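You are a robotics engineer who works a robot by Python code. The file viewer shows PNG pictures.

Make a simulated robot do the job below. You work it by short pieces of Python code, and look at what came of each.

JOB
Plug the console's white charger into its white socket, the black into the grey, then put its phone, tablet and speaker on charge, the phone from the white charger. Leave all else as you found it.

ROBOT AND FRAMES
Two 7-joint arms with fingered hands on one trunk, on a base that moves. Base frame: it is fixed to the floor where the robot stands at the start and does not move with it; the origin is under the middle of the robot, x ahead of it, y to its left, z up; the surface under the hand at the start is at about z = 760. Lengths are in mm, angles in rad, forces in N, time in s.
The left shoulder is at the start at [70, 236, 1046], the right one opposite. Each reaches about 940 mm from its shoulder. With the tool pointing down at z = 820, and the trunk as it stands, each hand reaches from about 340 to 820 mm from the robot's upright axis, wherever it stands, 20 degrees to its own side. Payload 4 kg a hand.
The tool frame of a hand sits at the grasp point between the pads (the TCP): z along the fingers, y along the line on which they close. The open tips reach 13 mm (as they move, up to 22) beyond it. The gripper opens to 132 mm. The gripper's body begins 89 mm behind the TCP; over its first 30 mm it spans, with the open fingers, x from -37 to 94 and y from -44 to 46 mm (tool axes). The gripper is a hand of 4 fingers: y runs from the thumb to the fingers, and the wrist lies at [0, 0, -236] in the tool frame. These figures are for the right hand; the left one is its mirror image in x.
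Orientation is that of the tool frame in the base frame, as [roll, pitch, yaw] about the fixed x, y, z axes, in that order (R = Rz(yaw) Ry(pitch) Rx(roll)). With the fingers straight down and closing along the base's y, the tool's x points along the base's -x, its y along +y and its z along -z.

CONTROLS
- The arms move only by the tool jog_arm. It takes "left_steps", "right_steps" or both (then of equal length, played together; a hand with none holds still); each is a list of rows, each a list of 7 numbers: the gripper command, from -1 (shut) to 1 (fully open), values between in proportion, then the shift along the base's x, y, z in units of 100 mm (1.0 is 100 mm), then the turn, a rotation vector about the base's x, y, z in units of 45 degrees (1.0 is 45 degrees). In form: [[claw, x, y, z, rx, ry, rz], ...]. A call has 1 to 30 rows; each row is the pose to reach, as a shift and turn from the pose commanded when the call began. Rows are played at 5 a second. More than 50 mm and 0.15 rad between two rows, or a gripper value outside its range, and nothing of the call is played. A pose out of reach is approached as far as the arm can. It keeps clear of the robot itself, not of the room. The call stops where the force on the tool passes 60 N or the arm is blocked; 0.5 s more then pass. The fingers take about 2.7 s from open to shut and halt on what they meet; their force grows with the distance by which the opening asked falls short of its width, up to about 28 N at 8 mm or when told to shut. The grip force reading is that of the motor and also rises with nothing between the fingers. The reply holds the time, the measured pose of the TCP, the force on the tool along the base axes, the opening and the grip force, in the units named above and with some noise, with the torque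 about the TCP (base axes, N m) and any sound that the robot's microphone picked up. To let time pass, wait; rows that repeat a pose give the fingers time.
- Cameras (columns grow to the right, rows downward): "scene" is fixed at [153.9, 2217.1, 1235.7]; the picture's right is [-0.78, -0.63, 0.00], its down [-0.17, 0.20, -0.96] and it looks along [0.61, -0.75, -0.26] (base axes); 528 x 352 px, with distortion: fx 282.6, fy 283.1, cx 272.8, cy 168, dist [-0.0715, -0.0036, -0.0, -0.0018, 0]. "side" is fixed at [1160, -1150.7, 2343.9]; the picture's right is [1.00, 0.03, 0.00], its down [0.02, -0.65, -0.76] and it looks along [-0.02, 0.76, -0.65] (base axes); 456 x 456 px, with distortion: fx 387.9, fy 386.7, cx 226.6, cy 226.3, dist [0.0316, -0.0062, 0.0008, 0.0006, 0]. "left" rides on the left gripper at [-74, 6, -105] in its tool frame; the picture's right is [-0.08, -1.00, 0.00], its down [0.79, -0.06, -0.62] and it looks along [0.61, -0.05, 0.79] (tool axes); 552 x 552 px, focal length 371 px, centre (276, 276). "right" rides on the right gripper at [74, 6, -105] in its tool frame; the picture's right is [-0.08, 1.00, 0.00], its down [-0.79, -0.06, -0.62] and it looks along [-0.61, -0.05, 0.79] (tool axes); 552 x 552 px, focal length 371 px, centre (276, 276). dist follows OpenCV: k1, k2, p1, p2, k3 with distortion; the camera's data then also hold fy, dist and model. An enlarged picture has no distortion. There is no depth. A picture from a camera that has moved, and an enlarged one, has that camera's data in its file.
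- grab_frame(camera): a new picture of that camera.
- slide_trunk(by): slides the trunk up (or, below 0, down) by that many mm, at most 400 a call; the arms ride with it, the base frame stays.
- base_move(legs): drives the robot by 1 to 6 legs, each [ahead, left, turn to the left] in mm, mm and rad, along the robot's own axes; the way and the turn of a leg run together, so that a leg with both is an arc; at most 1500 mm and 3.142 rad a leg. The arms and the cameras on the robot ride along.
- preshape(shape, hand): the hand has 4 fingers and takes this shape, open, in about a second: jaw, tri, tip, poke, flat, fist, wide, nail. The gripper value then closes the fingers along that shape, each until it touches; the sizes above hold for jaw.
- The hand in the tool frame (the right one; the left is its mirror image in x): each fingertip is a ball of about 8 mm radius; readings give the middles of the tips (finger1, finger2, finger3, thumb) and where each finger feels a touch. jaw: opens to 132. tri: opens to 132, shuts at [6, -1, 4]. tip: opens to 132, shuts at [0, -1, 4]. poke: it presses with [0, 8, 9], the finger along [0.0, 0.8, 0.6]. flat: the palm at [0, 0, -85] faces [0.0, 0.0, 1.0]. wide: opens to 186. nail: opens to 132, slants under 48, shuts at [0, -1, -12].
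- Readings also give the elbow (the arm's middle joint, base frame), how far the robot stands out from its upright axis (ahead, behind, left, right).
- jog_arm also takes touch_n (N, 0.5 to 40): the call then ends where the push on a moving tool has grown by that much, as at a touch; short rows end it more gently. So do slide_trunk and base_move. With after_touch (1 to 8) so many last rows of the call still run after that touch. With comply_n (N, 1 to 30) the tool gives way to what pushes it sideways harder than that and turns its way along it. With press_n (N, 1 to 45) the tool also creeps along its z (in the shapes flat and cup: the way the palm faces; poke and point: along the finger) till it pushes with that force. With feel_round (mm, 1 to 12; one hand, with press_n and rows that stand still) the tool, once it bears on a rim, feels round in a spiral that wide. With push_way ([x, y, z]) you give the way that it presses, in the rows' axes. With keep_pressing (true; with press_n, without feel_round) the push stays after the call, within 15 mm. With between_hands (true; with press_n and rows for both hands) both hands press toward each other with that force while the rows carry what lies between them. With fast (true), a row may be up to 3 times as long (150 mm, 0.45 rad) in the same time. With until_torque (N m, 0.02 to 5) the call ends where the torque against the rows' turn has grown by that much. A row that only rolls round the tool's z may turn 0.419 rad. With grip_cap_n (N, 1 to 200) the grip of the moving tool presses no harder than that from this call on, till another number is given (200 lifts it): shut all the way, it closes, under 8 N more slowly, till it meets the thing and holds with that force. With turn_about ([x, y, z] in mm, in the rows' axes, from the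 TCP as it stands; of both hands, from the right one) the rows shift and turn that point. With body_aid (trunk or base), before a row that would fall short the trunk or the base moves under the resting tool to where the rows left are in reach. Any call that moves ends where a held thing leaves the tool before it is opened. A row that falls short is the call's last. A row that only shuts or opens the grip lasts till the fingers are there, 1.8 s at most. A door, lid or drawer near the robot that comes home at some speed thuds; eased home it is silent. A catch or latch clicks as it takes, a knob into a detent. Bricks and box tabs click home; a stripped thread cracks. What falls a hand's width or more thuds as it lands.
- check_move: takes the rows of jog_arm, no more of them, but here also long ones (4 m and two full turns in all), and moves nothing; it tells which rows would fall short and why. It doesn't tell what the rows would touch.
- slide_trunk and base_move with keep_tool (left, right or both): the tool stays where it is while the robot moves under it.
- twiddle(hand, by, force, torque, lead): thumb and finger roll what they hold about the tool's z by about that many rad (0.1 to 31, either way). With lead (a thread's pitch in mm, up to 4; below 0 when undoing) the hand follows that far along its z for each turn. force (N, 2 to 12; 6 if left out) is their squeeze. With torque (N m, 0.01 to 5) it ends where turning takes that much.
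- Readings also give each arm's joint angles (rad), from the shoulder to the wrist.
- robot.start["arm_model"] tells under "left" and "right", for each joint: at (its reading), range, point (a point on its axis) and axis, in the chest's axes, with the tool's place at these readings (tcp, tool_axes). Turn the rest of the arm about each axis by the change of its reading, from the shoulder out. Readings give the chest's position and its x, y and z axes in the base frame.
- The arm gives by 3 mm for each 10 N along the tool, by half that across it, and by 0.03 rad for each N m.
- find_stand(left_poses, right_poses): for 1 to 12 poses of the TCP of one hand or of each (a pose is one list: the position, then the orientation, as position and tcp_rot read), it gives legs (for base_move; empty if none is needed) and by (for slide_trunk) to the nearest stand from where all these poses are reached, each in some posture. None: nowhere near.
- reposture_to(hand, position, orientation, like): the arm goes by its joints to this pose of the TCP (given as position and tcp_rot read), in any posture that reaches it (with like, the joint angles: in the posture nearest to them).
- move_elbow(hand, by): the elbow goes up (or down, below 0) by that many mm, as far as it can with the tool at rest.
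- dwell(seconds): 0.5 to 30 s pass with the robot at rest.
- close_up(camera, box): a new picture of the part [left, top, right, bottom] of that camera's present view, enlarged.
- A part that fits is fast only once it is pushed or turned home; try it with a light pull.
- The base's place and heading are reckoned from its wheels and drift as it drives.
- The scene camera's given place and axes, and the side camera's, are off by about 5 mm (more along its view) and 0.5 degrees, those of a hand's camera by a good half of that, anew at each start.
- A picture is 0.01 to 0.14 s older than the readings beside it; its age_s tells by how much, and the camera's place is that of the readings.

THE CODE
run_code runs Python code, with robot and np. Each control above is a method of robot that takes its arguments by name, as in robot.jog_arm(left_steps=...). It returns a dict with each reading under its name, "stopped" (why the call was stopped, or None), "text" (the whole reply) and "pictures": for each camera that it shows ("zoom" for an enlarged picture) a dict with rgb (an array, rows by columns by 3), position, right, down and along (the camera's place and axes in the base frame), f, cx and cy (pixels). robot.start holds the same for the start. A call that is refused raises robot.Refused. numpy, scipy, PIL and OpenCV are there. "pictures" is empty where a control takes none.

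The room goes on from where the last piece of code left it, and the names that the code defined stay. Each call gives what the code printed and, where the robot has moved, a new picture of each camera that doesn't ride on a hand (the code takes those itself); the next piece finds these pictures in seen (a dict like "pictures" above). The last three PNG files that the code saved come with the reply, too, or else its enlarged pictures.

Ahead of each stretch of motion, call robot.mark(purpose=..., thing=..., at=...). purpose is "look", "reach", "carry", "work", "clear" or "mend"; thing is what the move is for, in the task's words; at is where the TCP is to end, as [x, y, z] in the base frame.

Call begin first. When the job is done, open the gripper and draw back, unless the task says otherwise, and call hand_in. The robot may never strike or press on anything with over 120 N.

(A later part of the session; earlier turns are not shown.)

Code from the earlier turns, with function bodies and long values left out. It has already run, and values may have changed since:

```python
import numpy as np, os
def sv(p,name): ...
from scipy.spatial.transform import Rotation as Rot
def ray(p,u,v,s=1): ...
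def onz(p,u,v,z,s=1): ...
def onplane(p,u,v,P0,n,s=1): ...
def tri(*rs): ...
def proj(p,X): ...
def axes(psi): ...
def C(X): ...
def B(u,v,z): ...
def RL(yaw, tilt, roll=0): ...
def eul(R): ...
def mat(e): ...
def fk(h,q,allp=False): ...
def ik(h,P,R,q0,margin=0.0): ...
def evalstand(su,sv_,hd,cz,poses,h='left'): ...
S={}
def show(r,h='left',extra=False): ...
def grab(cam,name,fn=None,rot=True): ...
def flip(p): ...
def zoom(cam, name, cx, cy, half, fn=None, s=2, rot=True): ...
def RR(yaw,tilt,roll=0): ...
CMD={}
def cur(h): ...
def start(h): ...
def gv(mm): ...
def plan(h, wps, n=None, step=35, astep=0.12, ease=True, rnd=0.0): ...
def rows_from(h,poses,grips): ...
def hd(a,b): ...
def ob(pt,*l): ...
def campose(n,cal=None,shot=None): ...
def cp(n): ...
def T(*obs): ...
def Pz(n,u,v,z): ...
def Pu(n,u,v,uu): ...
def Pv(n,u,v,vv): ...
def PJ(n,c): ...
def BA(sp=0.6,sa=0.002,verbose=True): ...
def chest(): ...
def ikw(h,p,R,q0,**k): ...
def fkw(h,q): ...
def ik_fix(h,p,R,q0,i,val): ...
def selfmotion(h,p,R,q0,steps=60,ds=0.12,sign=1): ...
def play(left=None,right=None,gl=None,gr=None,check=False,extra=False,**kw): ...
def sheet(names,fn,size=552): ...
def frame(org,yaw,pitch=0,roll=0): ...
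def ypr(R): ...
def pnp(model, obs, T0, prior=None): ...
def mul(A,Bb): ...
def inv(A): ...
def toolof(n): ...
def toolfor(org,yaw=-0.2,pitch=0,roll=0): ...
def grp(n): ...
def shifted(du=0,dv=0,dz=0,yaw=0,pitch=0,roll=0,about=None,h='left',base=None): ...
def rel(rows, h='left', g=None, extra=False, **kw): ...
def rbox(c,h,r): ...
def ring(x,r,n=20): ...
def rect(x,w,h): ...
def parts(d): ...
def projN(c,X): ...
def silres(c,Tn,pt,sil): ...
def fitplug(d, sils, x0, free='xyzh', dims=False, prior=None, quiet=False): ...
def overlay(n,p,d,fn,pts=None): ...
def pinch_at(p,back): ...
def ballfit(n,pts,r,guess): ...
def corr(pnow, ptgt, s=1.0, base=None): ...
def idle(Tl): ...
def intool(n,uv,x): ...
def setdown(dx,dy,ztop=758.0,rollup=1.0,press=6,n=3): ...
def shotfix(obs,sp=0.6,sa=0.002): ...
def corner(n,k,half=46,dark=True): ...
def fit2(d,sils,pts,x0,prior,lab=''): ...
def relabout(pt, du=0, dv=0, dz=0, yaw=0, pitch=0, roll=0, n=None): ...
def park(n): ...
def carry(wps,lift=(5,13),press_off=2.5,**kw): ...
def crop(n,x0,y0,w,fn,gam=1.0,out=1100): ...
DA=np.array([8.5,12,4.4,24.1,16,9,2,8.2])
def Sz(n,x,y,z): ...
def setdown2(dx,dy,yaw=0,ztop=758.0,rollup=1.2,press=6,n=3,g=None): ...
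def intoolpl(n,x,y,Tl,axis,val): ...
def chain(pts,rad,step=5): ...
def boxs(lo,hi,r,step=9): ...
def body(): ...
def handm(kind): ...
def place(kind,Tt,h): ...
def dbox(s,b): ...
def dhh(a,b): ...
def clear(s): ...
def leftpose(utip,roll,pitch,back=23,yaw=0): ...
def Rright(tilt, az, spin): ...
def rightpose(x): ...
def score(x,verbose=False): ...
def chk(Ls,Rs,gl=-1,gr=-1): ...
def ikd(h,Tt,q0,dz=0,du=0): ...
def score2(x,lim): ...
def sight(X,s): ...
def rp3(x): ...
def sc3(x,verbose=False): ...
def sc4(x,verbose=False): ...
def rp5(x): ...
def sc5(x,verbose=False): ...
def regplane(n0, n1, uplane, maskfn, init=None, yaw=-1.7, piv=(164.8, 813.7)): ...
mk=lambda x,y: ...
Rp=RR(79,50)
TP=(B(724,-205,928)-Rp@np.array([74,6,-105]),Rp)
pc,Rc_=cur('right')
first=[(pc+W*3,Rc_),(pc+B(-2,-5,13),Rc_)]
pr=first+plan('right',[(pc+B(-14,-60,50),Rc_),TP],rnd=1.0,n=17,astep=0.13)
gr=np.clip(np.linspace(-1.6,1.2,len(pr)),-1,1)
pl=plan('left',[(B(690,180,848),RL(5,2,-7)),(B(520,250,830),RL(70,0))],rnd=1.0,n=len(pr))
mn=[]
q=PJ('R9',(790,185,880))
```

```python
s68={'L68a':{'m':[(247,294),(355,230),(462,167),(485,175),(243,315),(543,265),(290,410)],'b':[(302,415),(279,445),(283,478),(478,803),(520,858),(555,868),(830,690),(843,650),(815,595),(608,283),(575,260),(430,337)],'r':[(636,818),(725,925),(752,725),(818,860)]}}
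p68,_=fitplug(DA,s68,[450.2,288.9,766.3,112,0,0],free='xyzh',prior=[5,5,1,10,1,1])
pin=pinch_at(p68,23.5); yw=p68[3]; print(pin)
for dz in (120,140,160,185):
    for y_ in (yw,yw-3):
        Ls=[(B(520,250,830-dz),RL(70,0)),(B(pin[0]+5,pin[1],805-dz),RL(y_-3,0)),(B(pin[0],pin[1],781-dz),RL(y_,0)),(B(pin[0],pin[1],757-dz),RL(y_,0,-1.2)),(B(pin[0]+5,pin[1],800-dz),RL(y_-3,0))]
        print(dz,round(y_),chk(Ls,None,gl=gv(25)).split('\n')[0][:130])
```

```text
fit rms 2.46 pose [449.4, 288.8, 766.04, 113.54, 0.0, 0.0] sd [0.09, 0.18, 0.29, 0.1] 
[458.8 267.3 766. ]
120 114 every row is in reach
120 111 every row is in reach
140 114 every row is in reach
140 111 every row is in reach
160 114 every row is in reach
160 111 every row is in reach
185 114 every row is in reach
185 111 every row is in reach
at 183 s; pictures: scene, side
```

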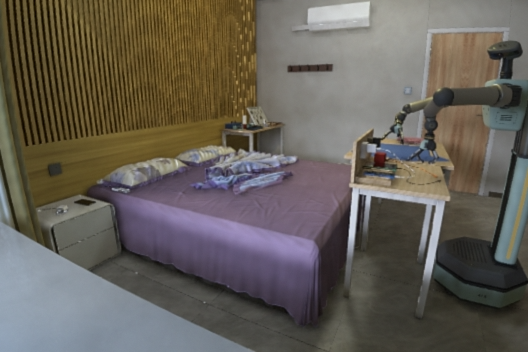

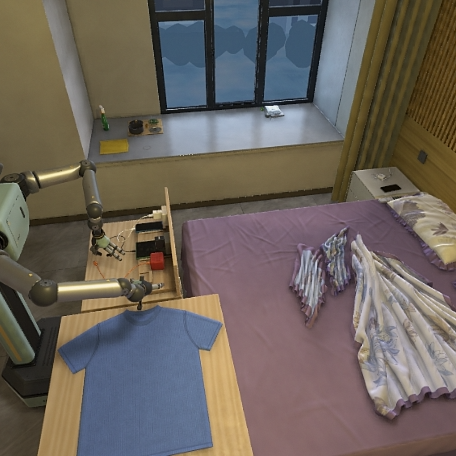

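```python
r=robot.slide_trunk(by=130,keep_tool='left'); show(r,'left',True); CMD.pop('left',None); CMD.pop('right',None)
hov=(B(pin[0],pin[1],781),RL(yw,0))
pl=plan('left',[(B(pin[0]+6,pin[1]-2,803),RL(yw-4,0)),hov],rnd=0.8); print(len(pl))
r=play(pl,gl=gv(25),extra=True)
grab('left','L69'); q=PJ('L69',(456,273,766.3)); zoom('left','L69a',q[0],q[1],60,'a.png')
```

```text
t 186.0 stop: None | pos(c) [520.1 248.4 829.8] F(c) [-0.6  0.2 -0.3] T(c) [0.02, -0.04, 0.01] open 24.3 grip 0.1
   left_tcp_rot: [-3.138, 0.002, 1.441]
   left_fingertips: [[-23.2, 101.8, -12.1], [-0.1, 20.6, -10.7], [22.5, 101.5, -12.4], [-0.4, -22.1, -13.0]]
   left_joint angles: [1.321, 0.478, -2.023, 1.756, -1.045, -0.316, 2.51]
   left_elbow: [364.1, 586.8, 1283.9]
8
t 188.0 stop: None | pos(c) [458.7 267.1 781.4] F(c) [-0.6 -0.2  0.1] T(c) [-0.01, 0.02, -0.02] open 24.3 grip 0.0
   left_tcp_rot: [-3.139, -0.003, 2.21]
   left_fingertips: [[-23.2, 101.8, -12.1], [-0.1, 20.6, -10.7], [22.5, 101.5, -12.4], [-0.4, -22.1, -13.0]]
   left_joint angles: [0.723, 0.616, -1.408, 1.761, -1.302, -0.724, 3.016]
   left_elbow: [250.0, 611.2, 1155.5]
   left joints allow a turn about the tool's z of: [6.283, 0.0]
   off aim [-0.  -0.2  0.4] [0.1, 0.21, 0.38]
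at 188 s; pictures: scene, side, a.png
```

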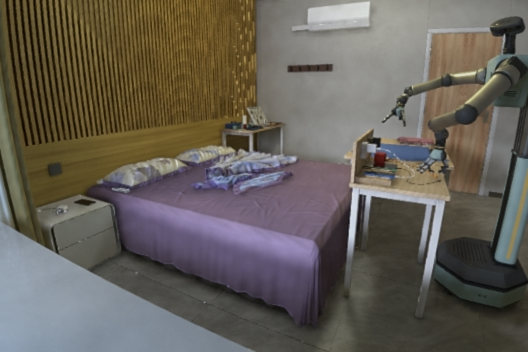

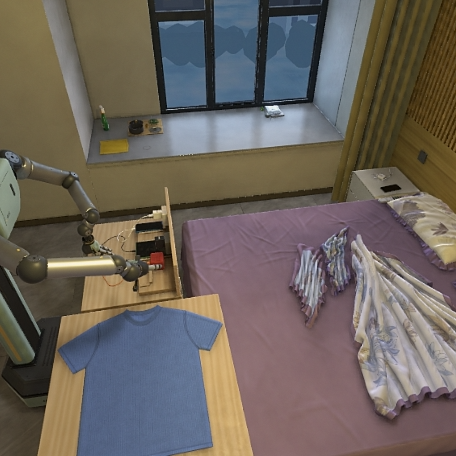

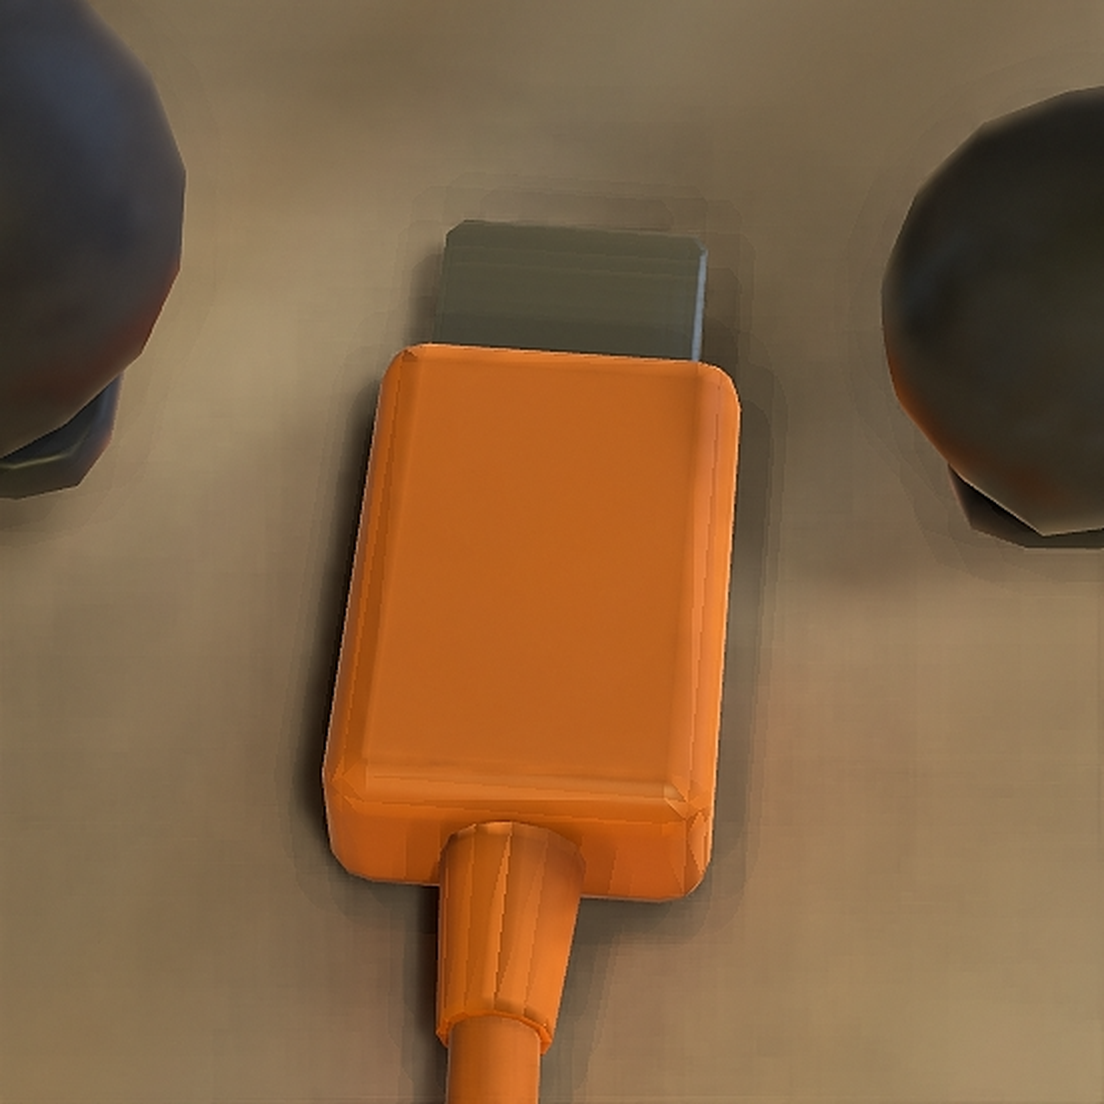

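```python
s69={'L69a':{'m':[(464,220),(580,228),(696,238),(447,233),(434,340),(708,252),(701,360)],'b':[(412,344),(385,372),(322,775),(330,850),(350,875),(670,901),(700,885),(711,850),(741,405),(722,368),(560,352)],'r':[(440,870),(436,1030),(586,865),(552,1042)]}}
p69,_=fitplug(DA,s69,p68,free='xyzh')
Tt=toolof('L69a'); q=Tt[1].T@(B(*(pinch_at(p69,23.5)))-Tt[0]); print('pinch in tool',q, ypr(Tt[1]@np.diag([1,-1,-1])))
assert abs(q[0])<6 and abs(q[1])<5
r=setdown2(q[0]-0.3,q[1]+0.8,yaw=0,rollup=1.2)
zoom('left','L70a',272,262,69,'a.png')
```

```text
fit rms 1.81 pose [448.52, 289.33, 765.39, 113.33, 0.0, 0.0] sd [0.08, 0.13, 0.2, 0.1] 
pinch in tool [ 1.8  0.7 16.1] [np.float64(113.82), np.float64(0.11), np.float64(0.07)]
t 188.9 stop: None | pos(c) [459.1 270.2 757.2] F(c) [ 0.2 -0.5  0. ] T(c) [-0.02, 0.02, 0.0] open 24.3 grip 0.1
   left joints allow a turn about the tool's z of: [6.283, -0.175]
   off aim [-0.4  0.9 -0.4] [0.18, 0.29, 0.44]
t 189.8 stop: None | pos(c) [457.5 269.3 755.6] F(c) [-2.1 -1.   5.5] T(c) [0.0, 0.05, -0.02] open 25.3 grip 0.0
   left_tcp_rot: [3.127, -0.004, 2.207]
   left_mean force: [-0.7, 0.25, 4.4]
   left_fingertips: [[-23.2, 101.8, -12.1], [-0.1, 20.6, -10.7], [22.5, 101.5, -12.4], [0.1, -21.9, -13.2]]
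   left_touch: [-, [-2.6, 16.4, -3.4], -, [0.4, -22.1, -4.3]]
   left_joint angles: [0.691, 0.606, -1.429, 1.695, -1.206, -0.754, 2.923]
   left_elbow: [249.2, 605.5, 1145.4]
   right_mean force: [0.06, -0.29, 0.05]
   left joints allow a turn about the tool's z of: [6.283, -0.175]
at 190 s; pictures: scene, side, a.png
```

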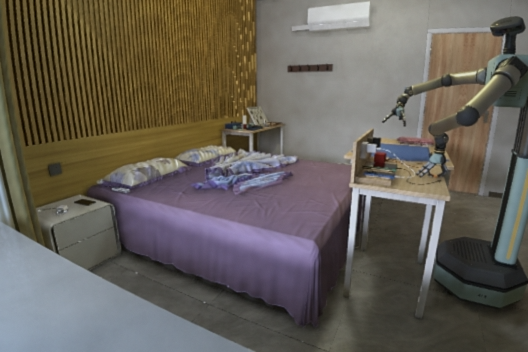

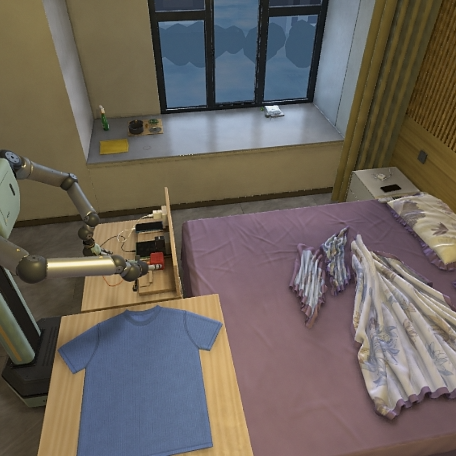

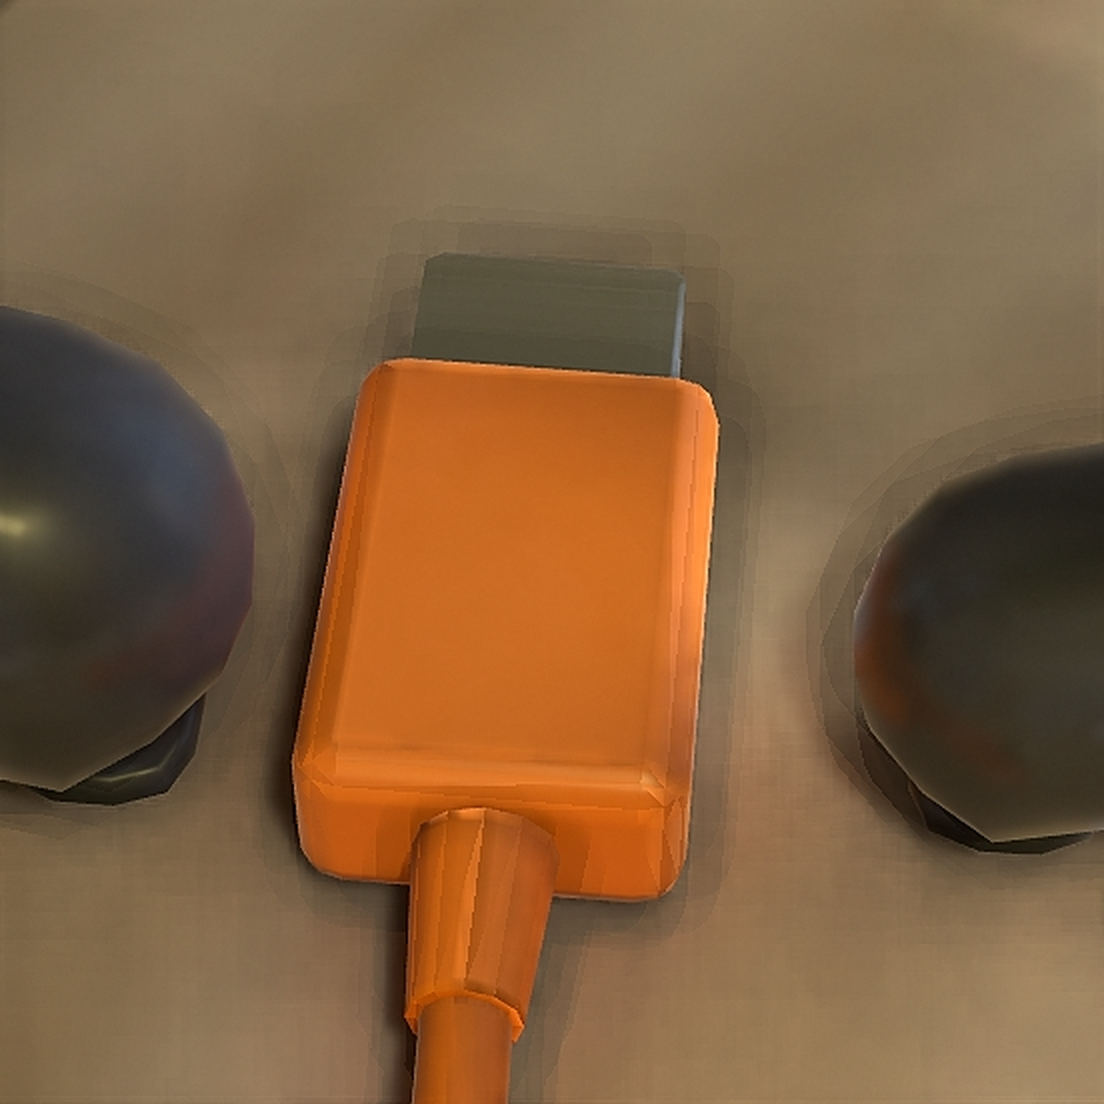

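```python
r=rel([(0,0,0)]*3,g=-1,press_n=6,grip_cap_n=28,extra=True)
zoom('left','L71a',272,262,69,'a.png')
```

```text
t 190.9 stop: None | pos(c) [459.5 269.1 756.2] F(c) [-1.7 -1.1  4.1] T(c) [-0.03, 0.05, 0.0] open 13.6 grip 28.2
   left_tcp_rot: [3.119, -0.005, 2.207]
   left_mean force: [-0.93, -0.31, 5.98]
   left_fingertips: [[-22.1, 100.9, -9.6], [-0.6, 12.5, -11.5], [23.2, 100.4, -9.6], [-0.3, -17.3, -13.9]]
   left_touch: [-, [-0.6, 7.0, -10.2], -, [1.1, -12.0, -10.1]]
   left_joint angles: [0.689, 0.606, -1.431, 1.695, -1.201, -0.761, 2.923]
   left_elbow: [250.3, 605.2, 1145.5]
   right_mean force: [-0.25, -0.17, -0.1]
   left joints allow a turn about the tool's z of: [6.283, -0.175]
at 191 s; pictures: scene, side, a.png
```

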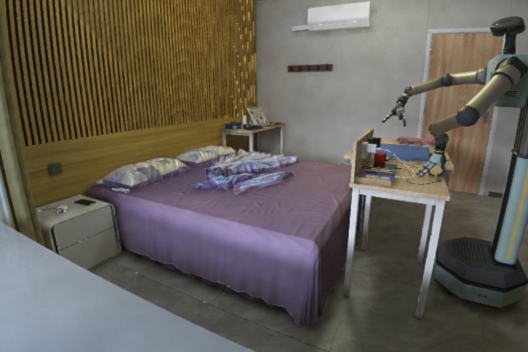

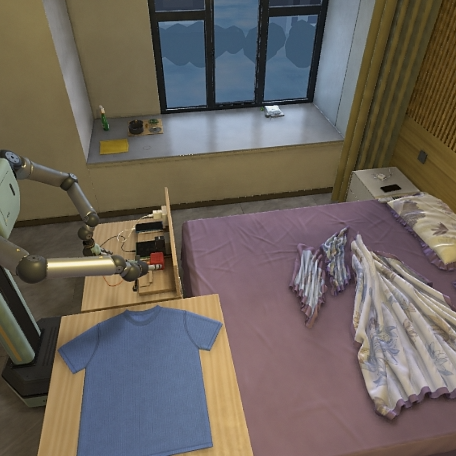

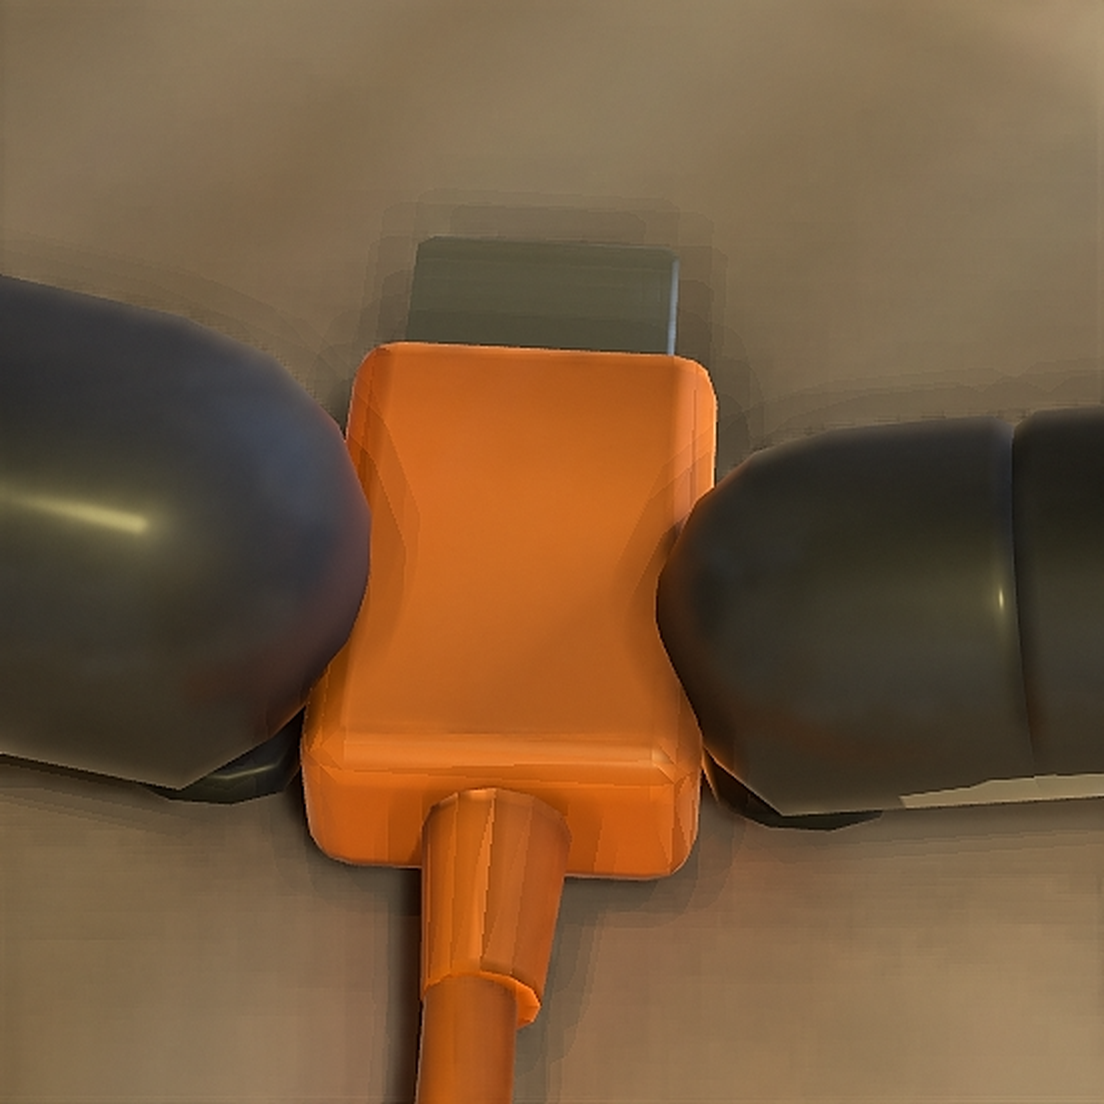

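```python
s71={'L71a':{'m':[(434,236),(550,242),(665,248),(417,247),(406,338),(679,262),(675,353)],'b':[(384,342),(356,372),(301,750),(309,833),(330,860),(655,879),(686,866),(697,830),(717,400),(700,362),(540,349)],'r':[(423,835),(422,985),(571,840),(540,1005)]}}
p71,_=fitplug(DA,s71,p69,free='xyzh')
Tt=toolof('L71a'); INH=mul(inv(Tt),frame(p71[:3],*p71[3:])); print(INH[0], np.degrees(Rot.from_matrix(np.diag([1,-1,-1])@INH[1]).as_euler('ZYX')))
INH=(INH[0],np.diag([1.,-1,-1])@Rot.from_euler('x',1.0,degrees=True).as_matrix())
tg=toolfor((790.5,195,917),-0.2,0,0); print(C(tg[0]))
pl=carry([(B(470,262,800),RL(102,0)),(B(580,215,882),RL(38,0)),toolfor((715,195,921),0,0,0)],lift=(5,13),press_off=1.0,rnd=0.8,step=34)
print(len(pl))
robot.mark(purpose='carry',thing="orange cable's USB-A plug to the black charger",at=tg[0].tolist())
r=play(pl,extra=True)
r=robot.slide_trunk(by=-130,keep_tool='left'); show(r,'left',True); CMD.pop('left',None)
grab('left','L72','a.png'); zoom('side','SD72',125,262,45,'b.png')
```

```text
fit rms 1.85 pose [446.27, 290.04, 765.39, 114.86, 0.0, 0.0] sd [0.08, 0.14, 0.16, 0.08] 
[24.2 -1.1 -9.7] [1.1 0.2 1.3]
[766.3 193.8 907.3]
21
t 195.6 stop: None | pos(c) [691.  193.9 910.5] F(c) [0.3 1.3 0.2] T(c) [-0.02, -0.01, 0.01] open 9.3 grip 28.1
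   left_tcp_rot: [3.122, 0.005, 0.225]
   left_fingertips: [[-22.8, 86.7, 0.0], [0.8, 11.8, -10.7], [23.1, 78.7, 4.2], [-0.3, -15.4, -14.2]]
   left_touch: [-, [0.2, 5.3, -8.1], -, [0.8, -9.9, -9.1]]
   left_joint angles: [1.459, 0.211, -1.909, 1.152, -1.178, 0.054, 1.018]
   left_elbow: [415.0, 503.2, 1327.8]
   left joints allow a turn about the tool's z of: [4.363, -2.094]
   off aim [ 0.3  0.2 -1.8] [-0.12, 0.29, 0.19]
t 198.2 stop: None | pos(c) [690.5 194.3 910.5] F(c) [-0.3 -0.4  0.9] T(c) [-0.02, 0.0, -0.03] open 9.3 grip 27.7
   left_tcp_rot: [3.122, 0.003, 0.225]
   left_fingertips: [[-22.8, 86.7, 0.0], [0.8, 11.8, -10.7], [23.1, 78.7, 4.2], [-0.3, -15.4, -14.2]]
   left_touch: [-, [-0.4, 5.5, -7.6], -, [1.2, -10.2, -9.1]]
   left_joint angles: [1.665, 0.276, -1.812, 1.321, -1.367, 0.15, 1.1]
   left_elbow: [411.4, 526.1, 1274.0]
at 198 s; pictures: scene, side, a.png, b.png
```

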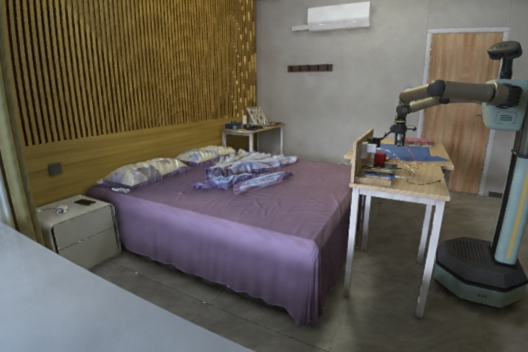

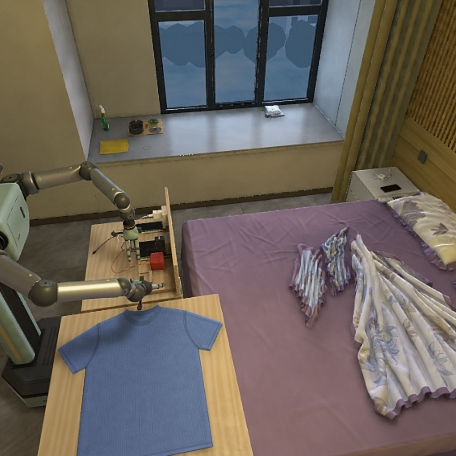

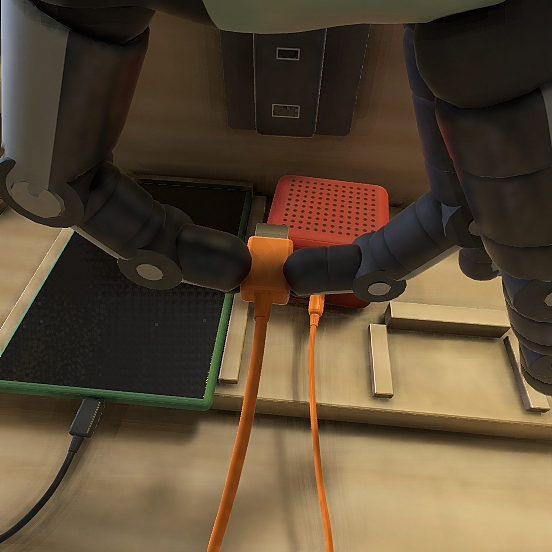

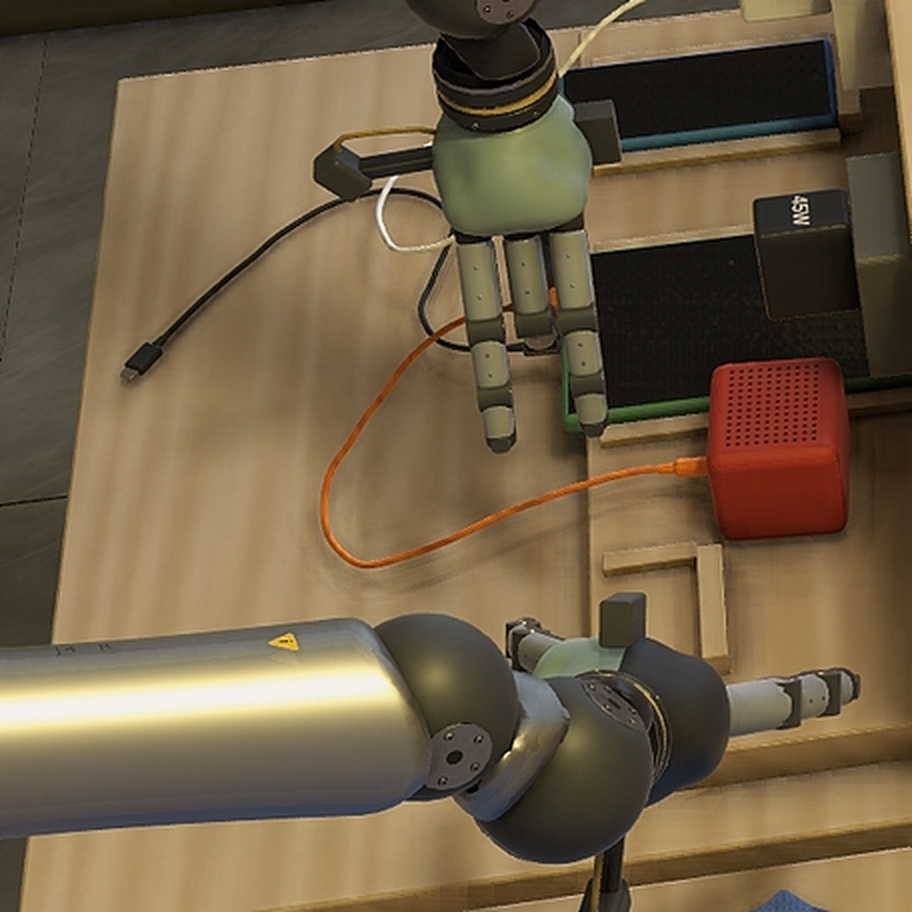

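```python
tg=toolfor((793.5,195,917+1.0),-0.2,0,0)
r=play(plan('left',[tg],step=25))
zoom('left','L73a',272,235,69,'a.png'); grab('right','R10'); q=PJ('R10',(790,195,925)); zoom('right','R10a',q[0],q[1],46,'b.png'); QR=q
```

```text
t 200.2 stop: None | pos(c) [769.2 193.8 907.6] F(c) [ 0.5 -0.  -0.1] T(c) [0.01, -0.0, 0.02] open 9.2 grip 27.9
   left_touch: [-, [0.1, 5.7, -7.6], -, [0.7, -9.7, -8.4]]
   left joints allow a turn about the tool's z of: [4.189, -2.269]
   off aim [-0.   0.  -0.7] [0.16, 0.11, -0.12]
at 200 s; pictures: scene, side, a.png, b.png
```

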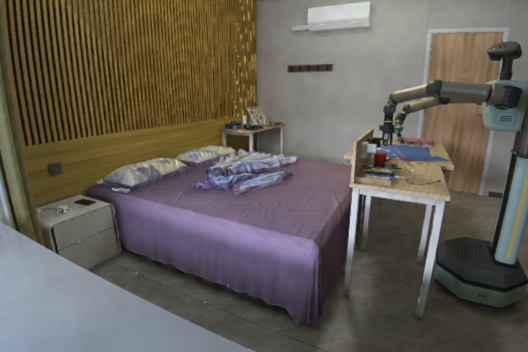

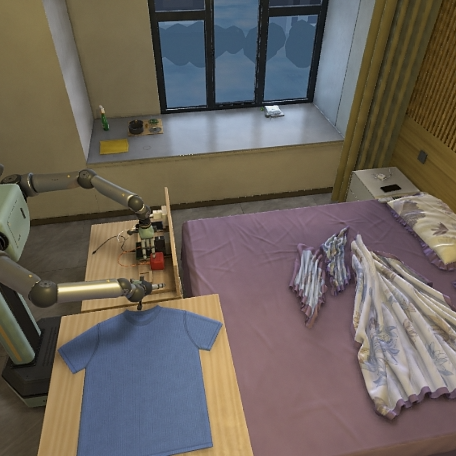

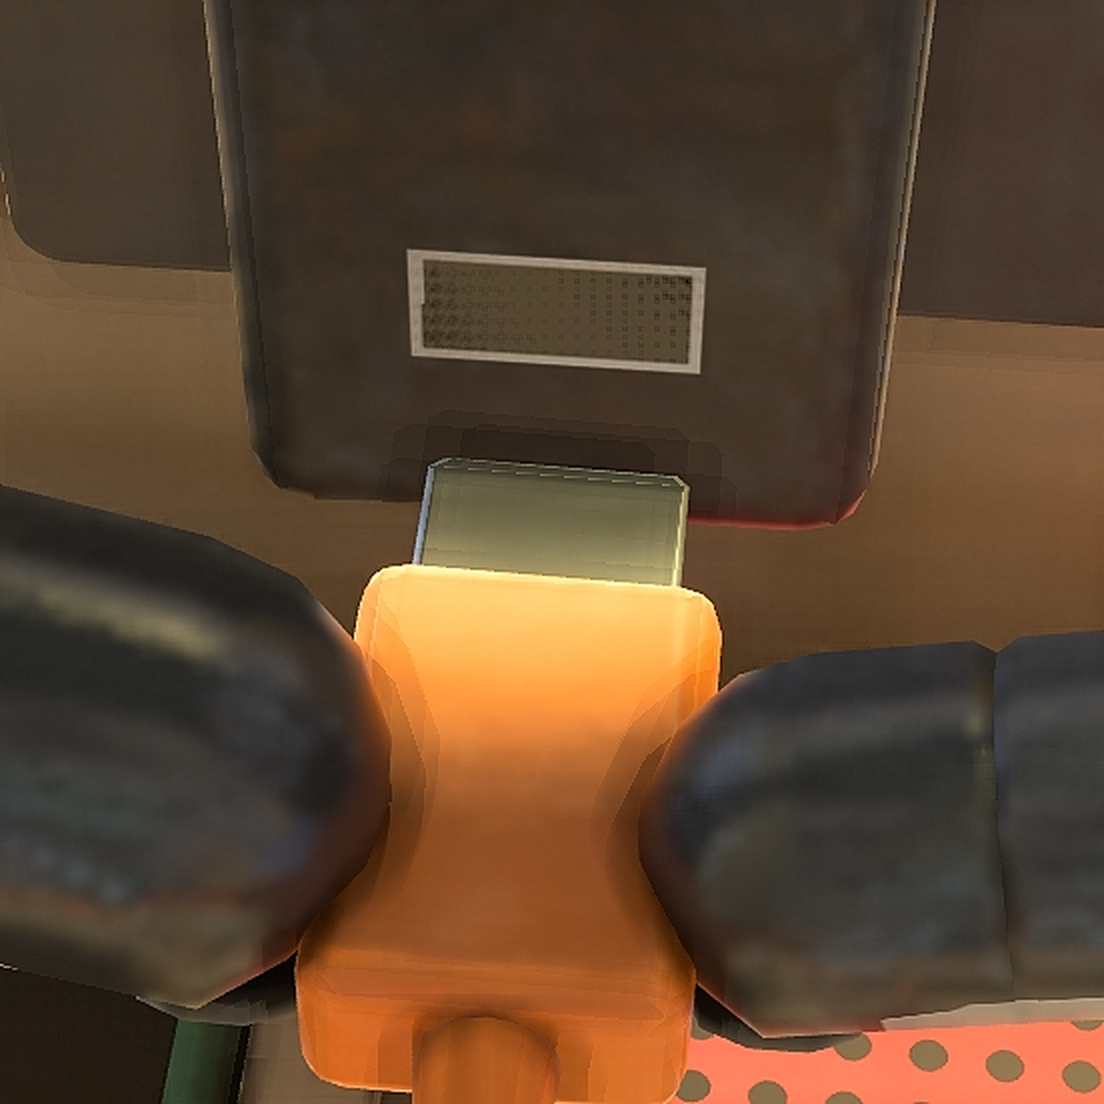

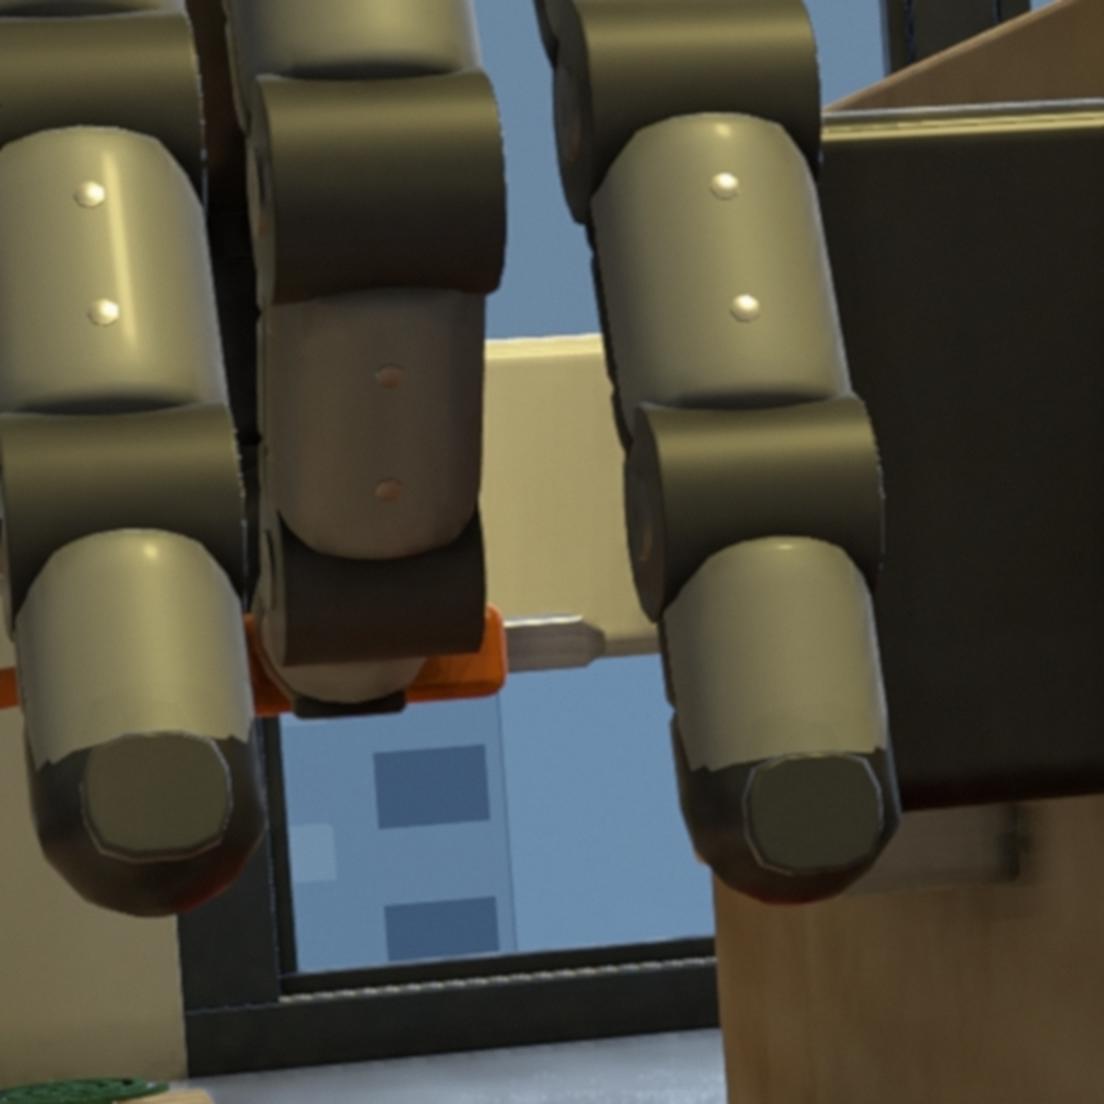

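```python
s73={'L73a':{'m':[(445,458),(560,466),(680,476),(428,467),(414,560),(689,487),(682,584)],'b':[(386,565),(360,600),(296,965),(304,1060),(326,1084),(672,1098),(686,1075),(695,990),(721,635),(700,595),(540,574)],'r':[(414,1060),(559,1070)]},
'R10a':{'m':[(520,619),(582,616),(605,633),(605,651),(588,667),(520,671)],'b':[(497,605),(505,680),(495,695),(262,717),(420,702)]}}
Tn=mul(toolof('L73a'),INH); x0=list(C(Tn[0]))+[0,0,0]; print(np.round(x0,1))
pa,_=fitplug(DA,{'L73a':s73['L73a']},x0,free='xyzhpr',prior=[3,3,3,3,3,3])
pb,_=fitplug(DA,s73,x0,free='xyzhpr',prior=[3,3,3,3,3,3])
for uu in (803.5,804.5,805.5):
    cs=[Pu('L73a',*x,uu) for x in [(406,249),(707,267),(700,374),(412,356)]]
    print(uu,np.mean(cs,0).round(2),round(cs[0][1]-cs[1][1],2),round(cs[0][2]-cs[3][2],2),round(cs[0][2]-cs[1][2],2))
print('R9 ports',Pv('R9a',598,170,195),Pv('R9a',610,327,195),'edges R9',Pv('R9a',720,416,178),Pv('R9a',720,60,178),'R10',Pv('R10a',950,806,178),Pv('R10a',900,108,178))
print('R10 tip',Pv('R10a',605,642,189.5),Pv('R10a',520,645,189))
```

```text
[792.3 194.4 917.9   0.    0.    0. ]
fit rms 1.33 pose [792.4, 193.92, 917.39, -0.76, 0.55, 1.02] sd [0.21, 0.04, 0.19, 0.11, 0.43, 0.68] 
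fit rms 2.27 pose [792.66, 193.94, 917.16, -0.75, 0.41, -0.44] sd [0.06, 0.04, 0.06, 0.11, 0.25, 0.5] 
803.5 [803.5 195.1 918.3] 14.52 6.83 0.01
804.5 [804.5 195.1 917.5] 14.65 6.89 0.01
805.5 [805.5 195.2 916.6] 14.78 6.95 0.01
R9 ports [805.2 195.  944.8] [805.3 195.  917. ] edges R9 [819.9 178.  900.9] [824.1 178.  961.5] R10 [820.8 178.  900.6] [820.6 178.  961.6]
R10 tip [793.3 189.5 916.9] [785.7 189.  917.2]
at 200 s; pictures: none, as the robot has not moved
```

```python
p73=(pa+pb)/2; INH=mul(inv(toolof('L73a')),frame(p73[:3],*p73[3:]))
tg=corr(p73,[802.2,195.1,917.5,-0.2,0.3,0.2])
r=play(plan('left',[tg],n=3))
zoom('left','L74a',272,235,69,'a.png'); zoom('right','R11a',QR[0],QR[1],46,'b.png')
```

```text
t 201.2 stop: None | pos(c) [779.4 194.  909.7] F(c) [-0.2 -0.3  0.2] T(c) [0.02, -0.0, 0.02] open 9.2 grip 27.9
   left_touch: [-, [0.1, 6.3, -8.3], -, [1.1, -10.0, -9.1]]
   left joints allow a turn about the tool's z of: [4.189, -2.443]
   off aim [ 0.5 -0.7  1.1] [0.37, -0.0, -0.11]
at 201 s; pictures: scene, side, a.png, b.png
```

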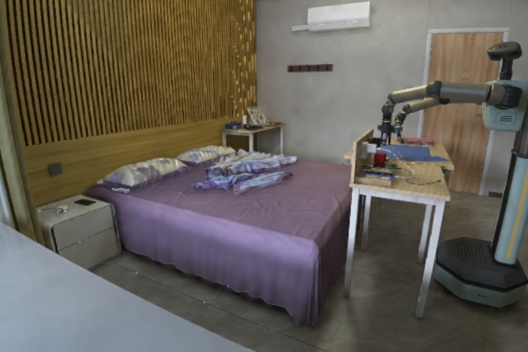

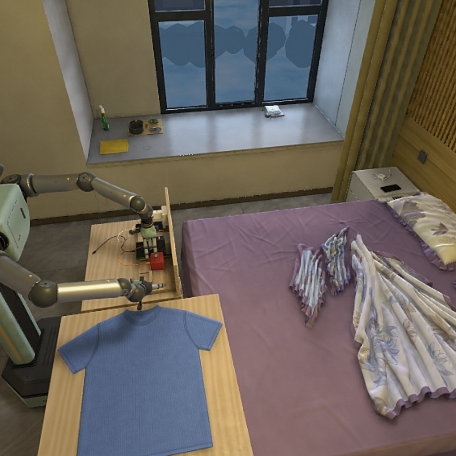

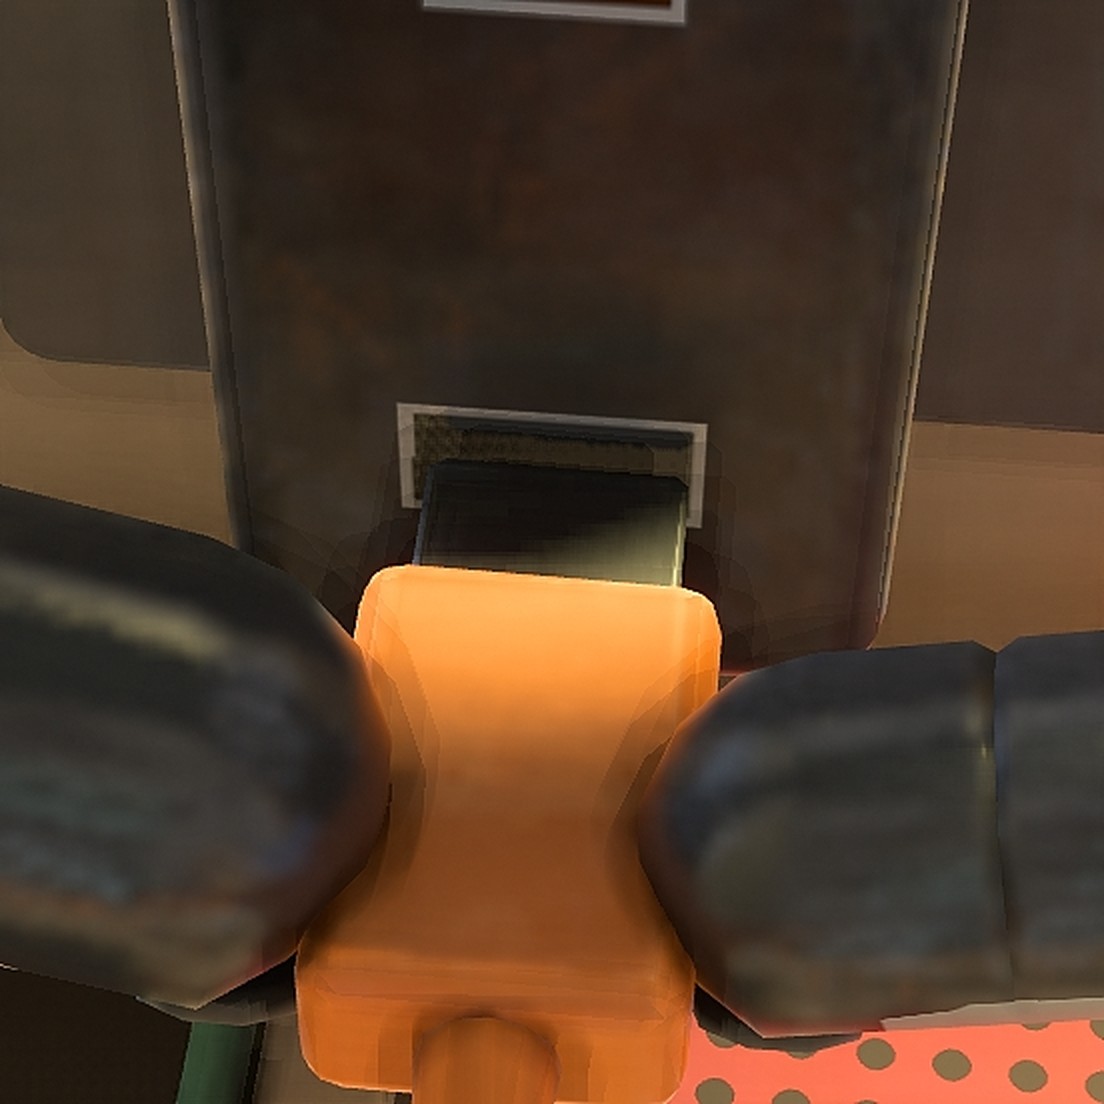

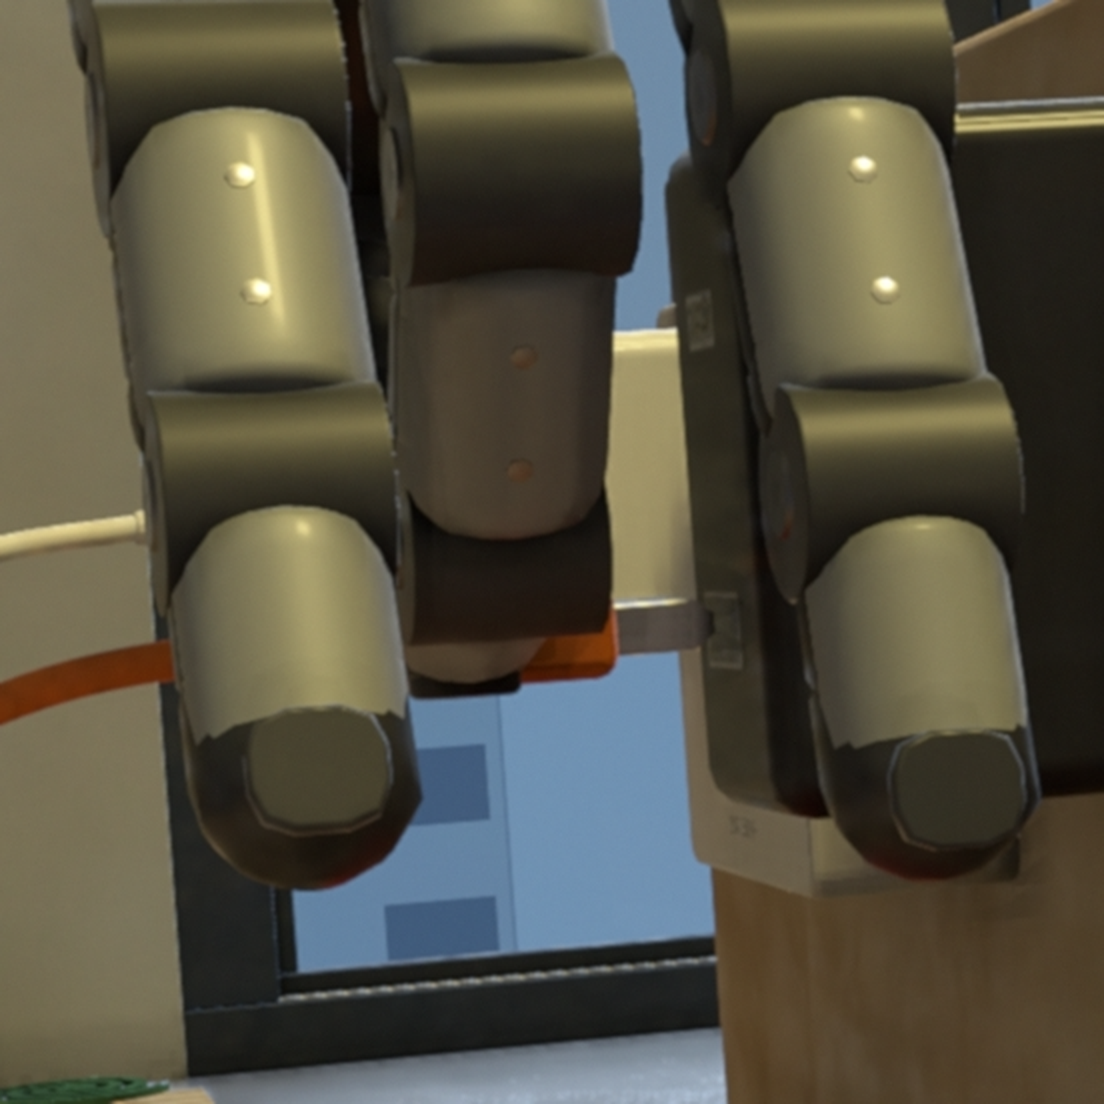

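```python
robot.mark(purpose='work',thing="orange cable's USB-A plug into the black charger's lower port",at=(cur('left')[0]+B(8,0,-0.5)).tolist())
r=rel([(0.8,0.25,-0.55),(3,0.25,-0.55),(6.5,0.25,-0.55),(10,0.25,-0.55)],touch_n=9)
zoom('left','L75a',272,235,69,'a.png'); zoom('right','R12a',QR[0],QR[1],46,'b.png')
```

```text
t 202.9 stop: stopped in row 4 (left hand): the force on the tool changed by as much as was asked; the commanded pose now lies on the row's line, as far along as the tool got | pos(c) [786.9 193.5 909. ] F(c) [-4.1  0.   0.8] T(c) [0.02, -0.07, 0.03] open 9.2 grip 28.1
   left_touch: [-, [0.4, 6.0, -9.1], -, [0.4, -9.3, -9.8]]
   left joints allow a turn about the tool's z of: [4.189, -2.443]
   stopped in row 4 (left hand): the force on the tool changed by as much as was asked; the commanded pose now lies on the row's line, as far along as the tool got
at 203 s; pictures: scene, side, a.png, b.png
```

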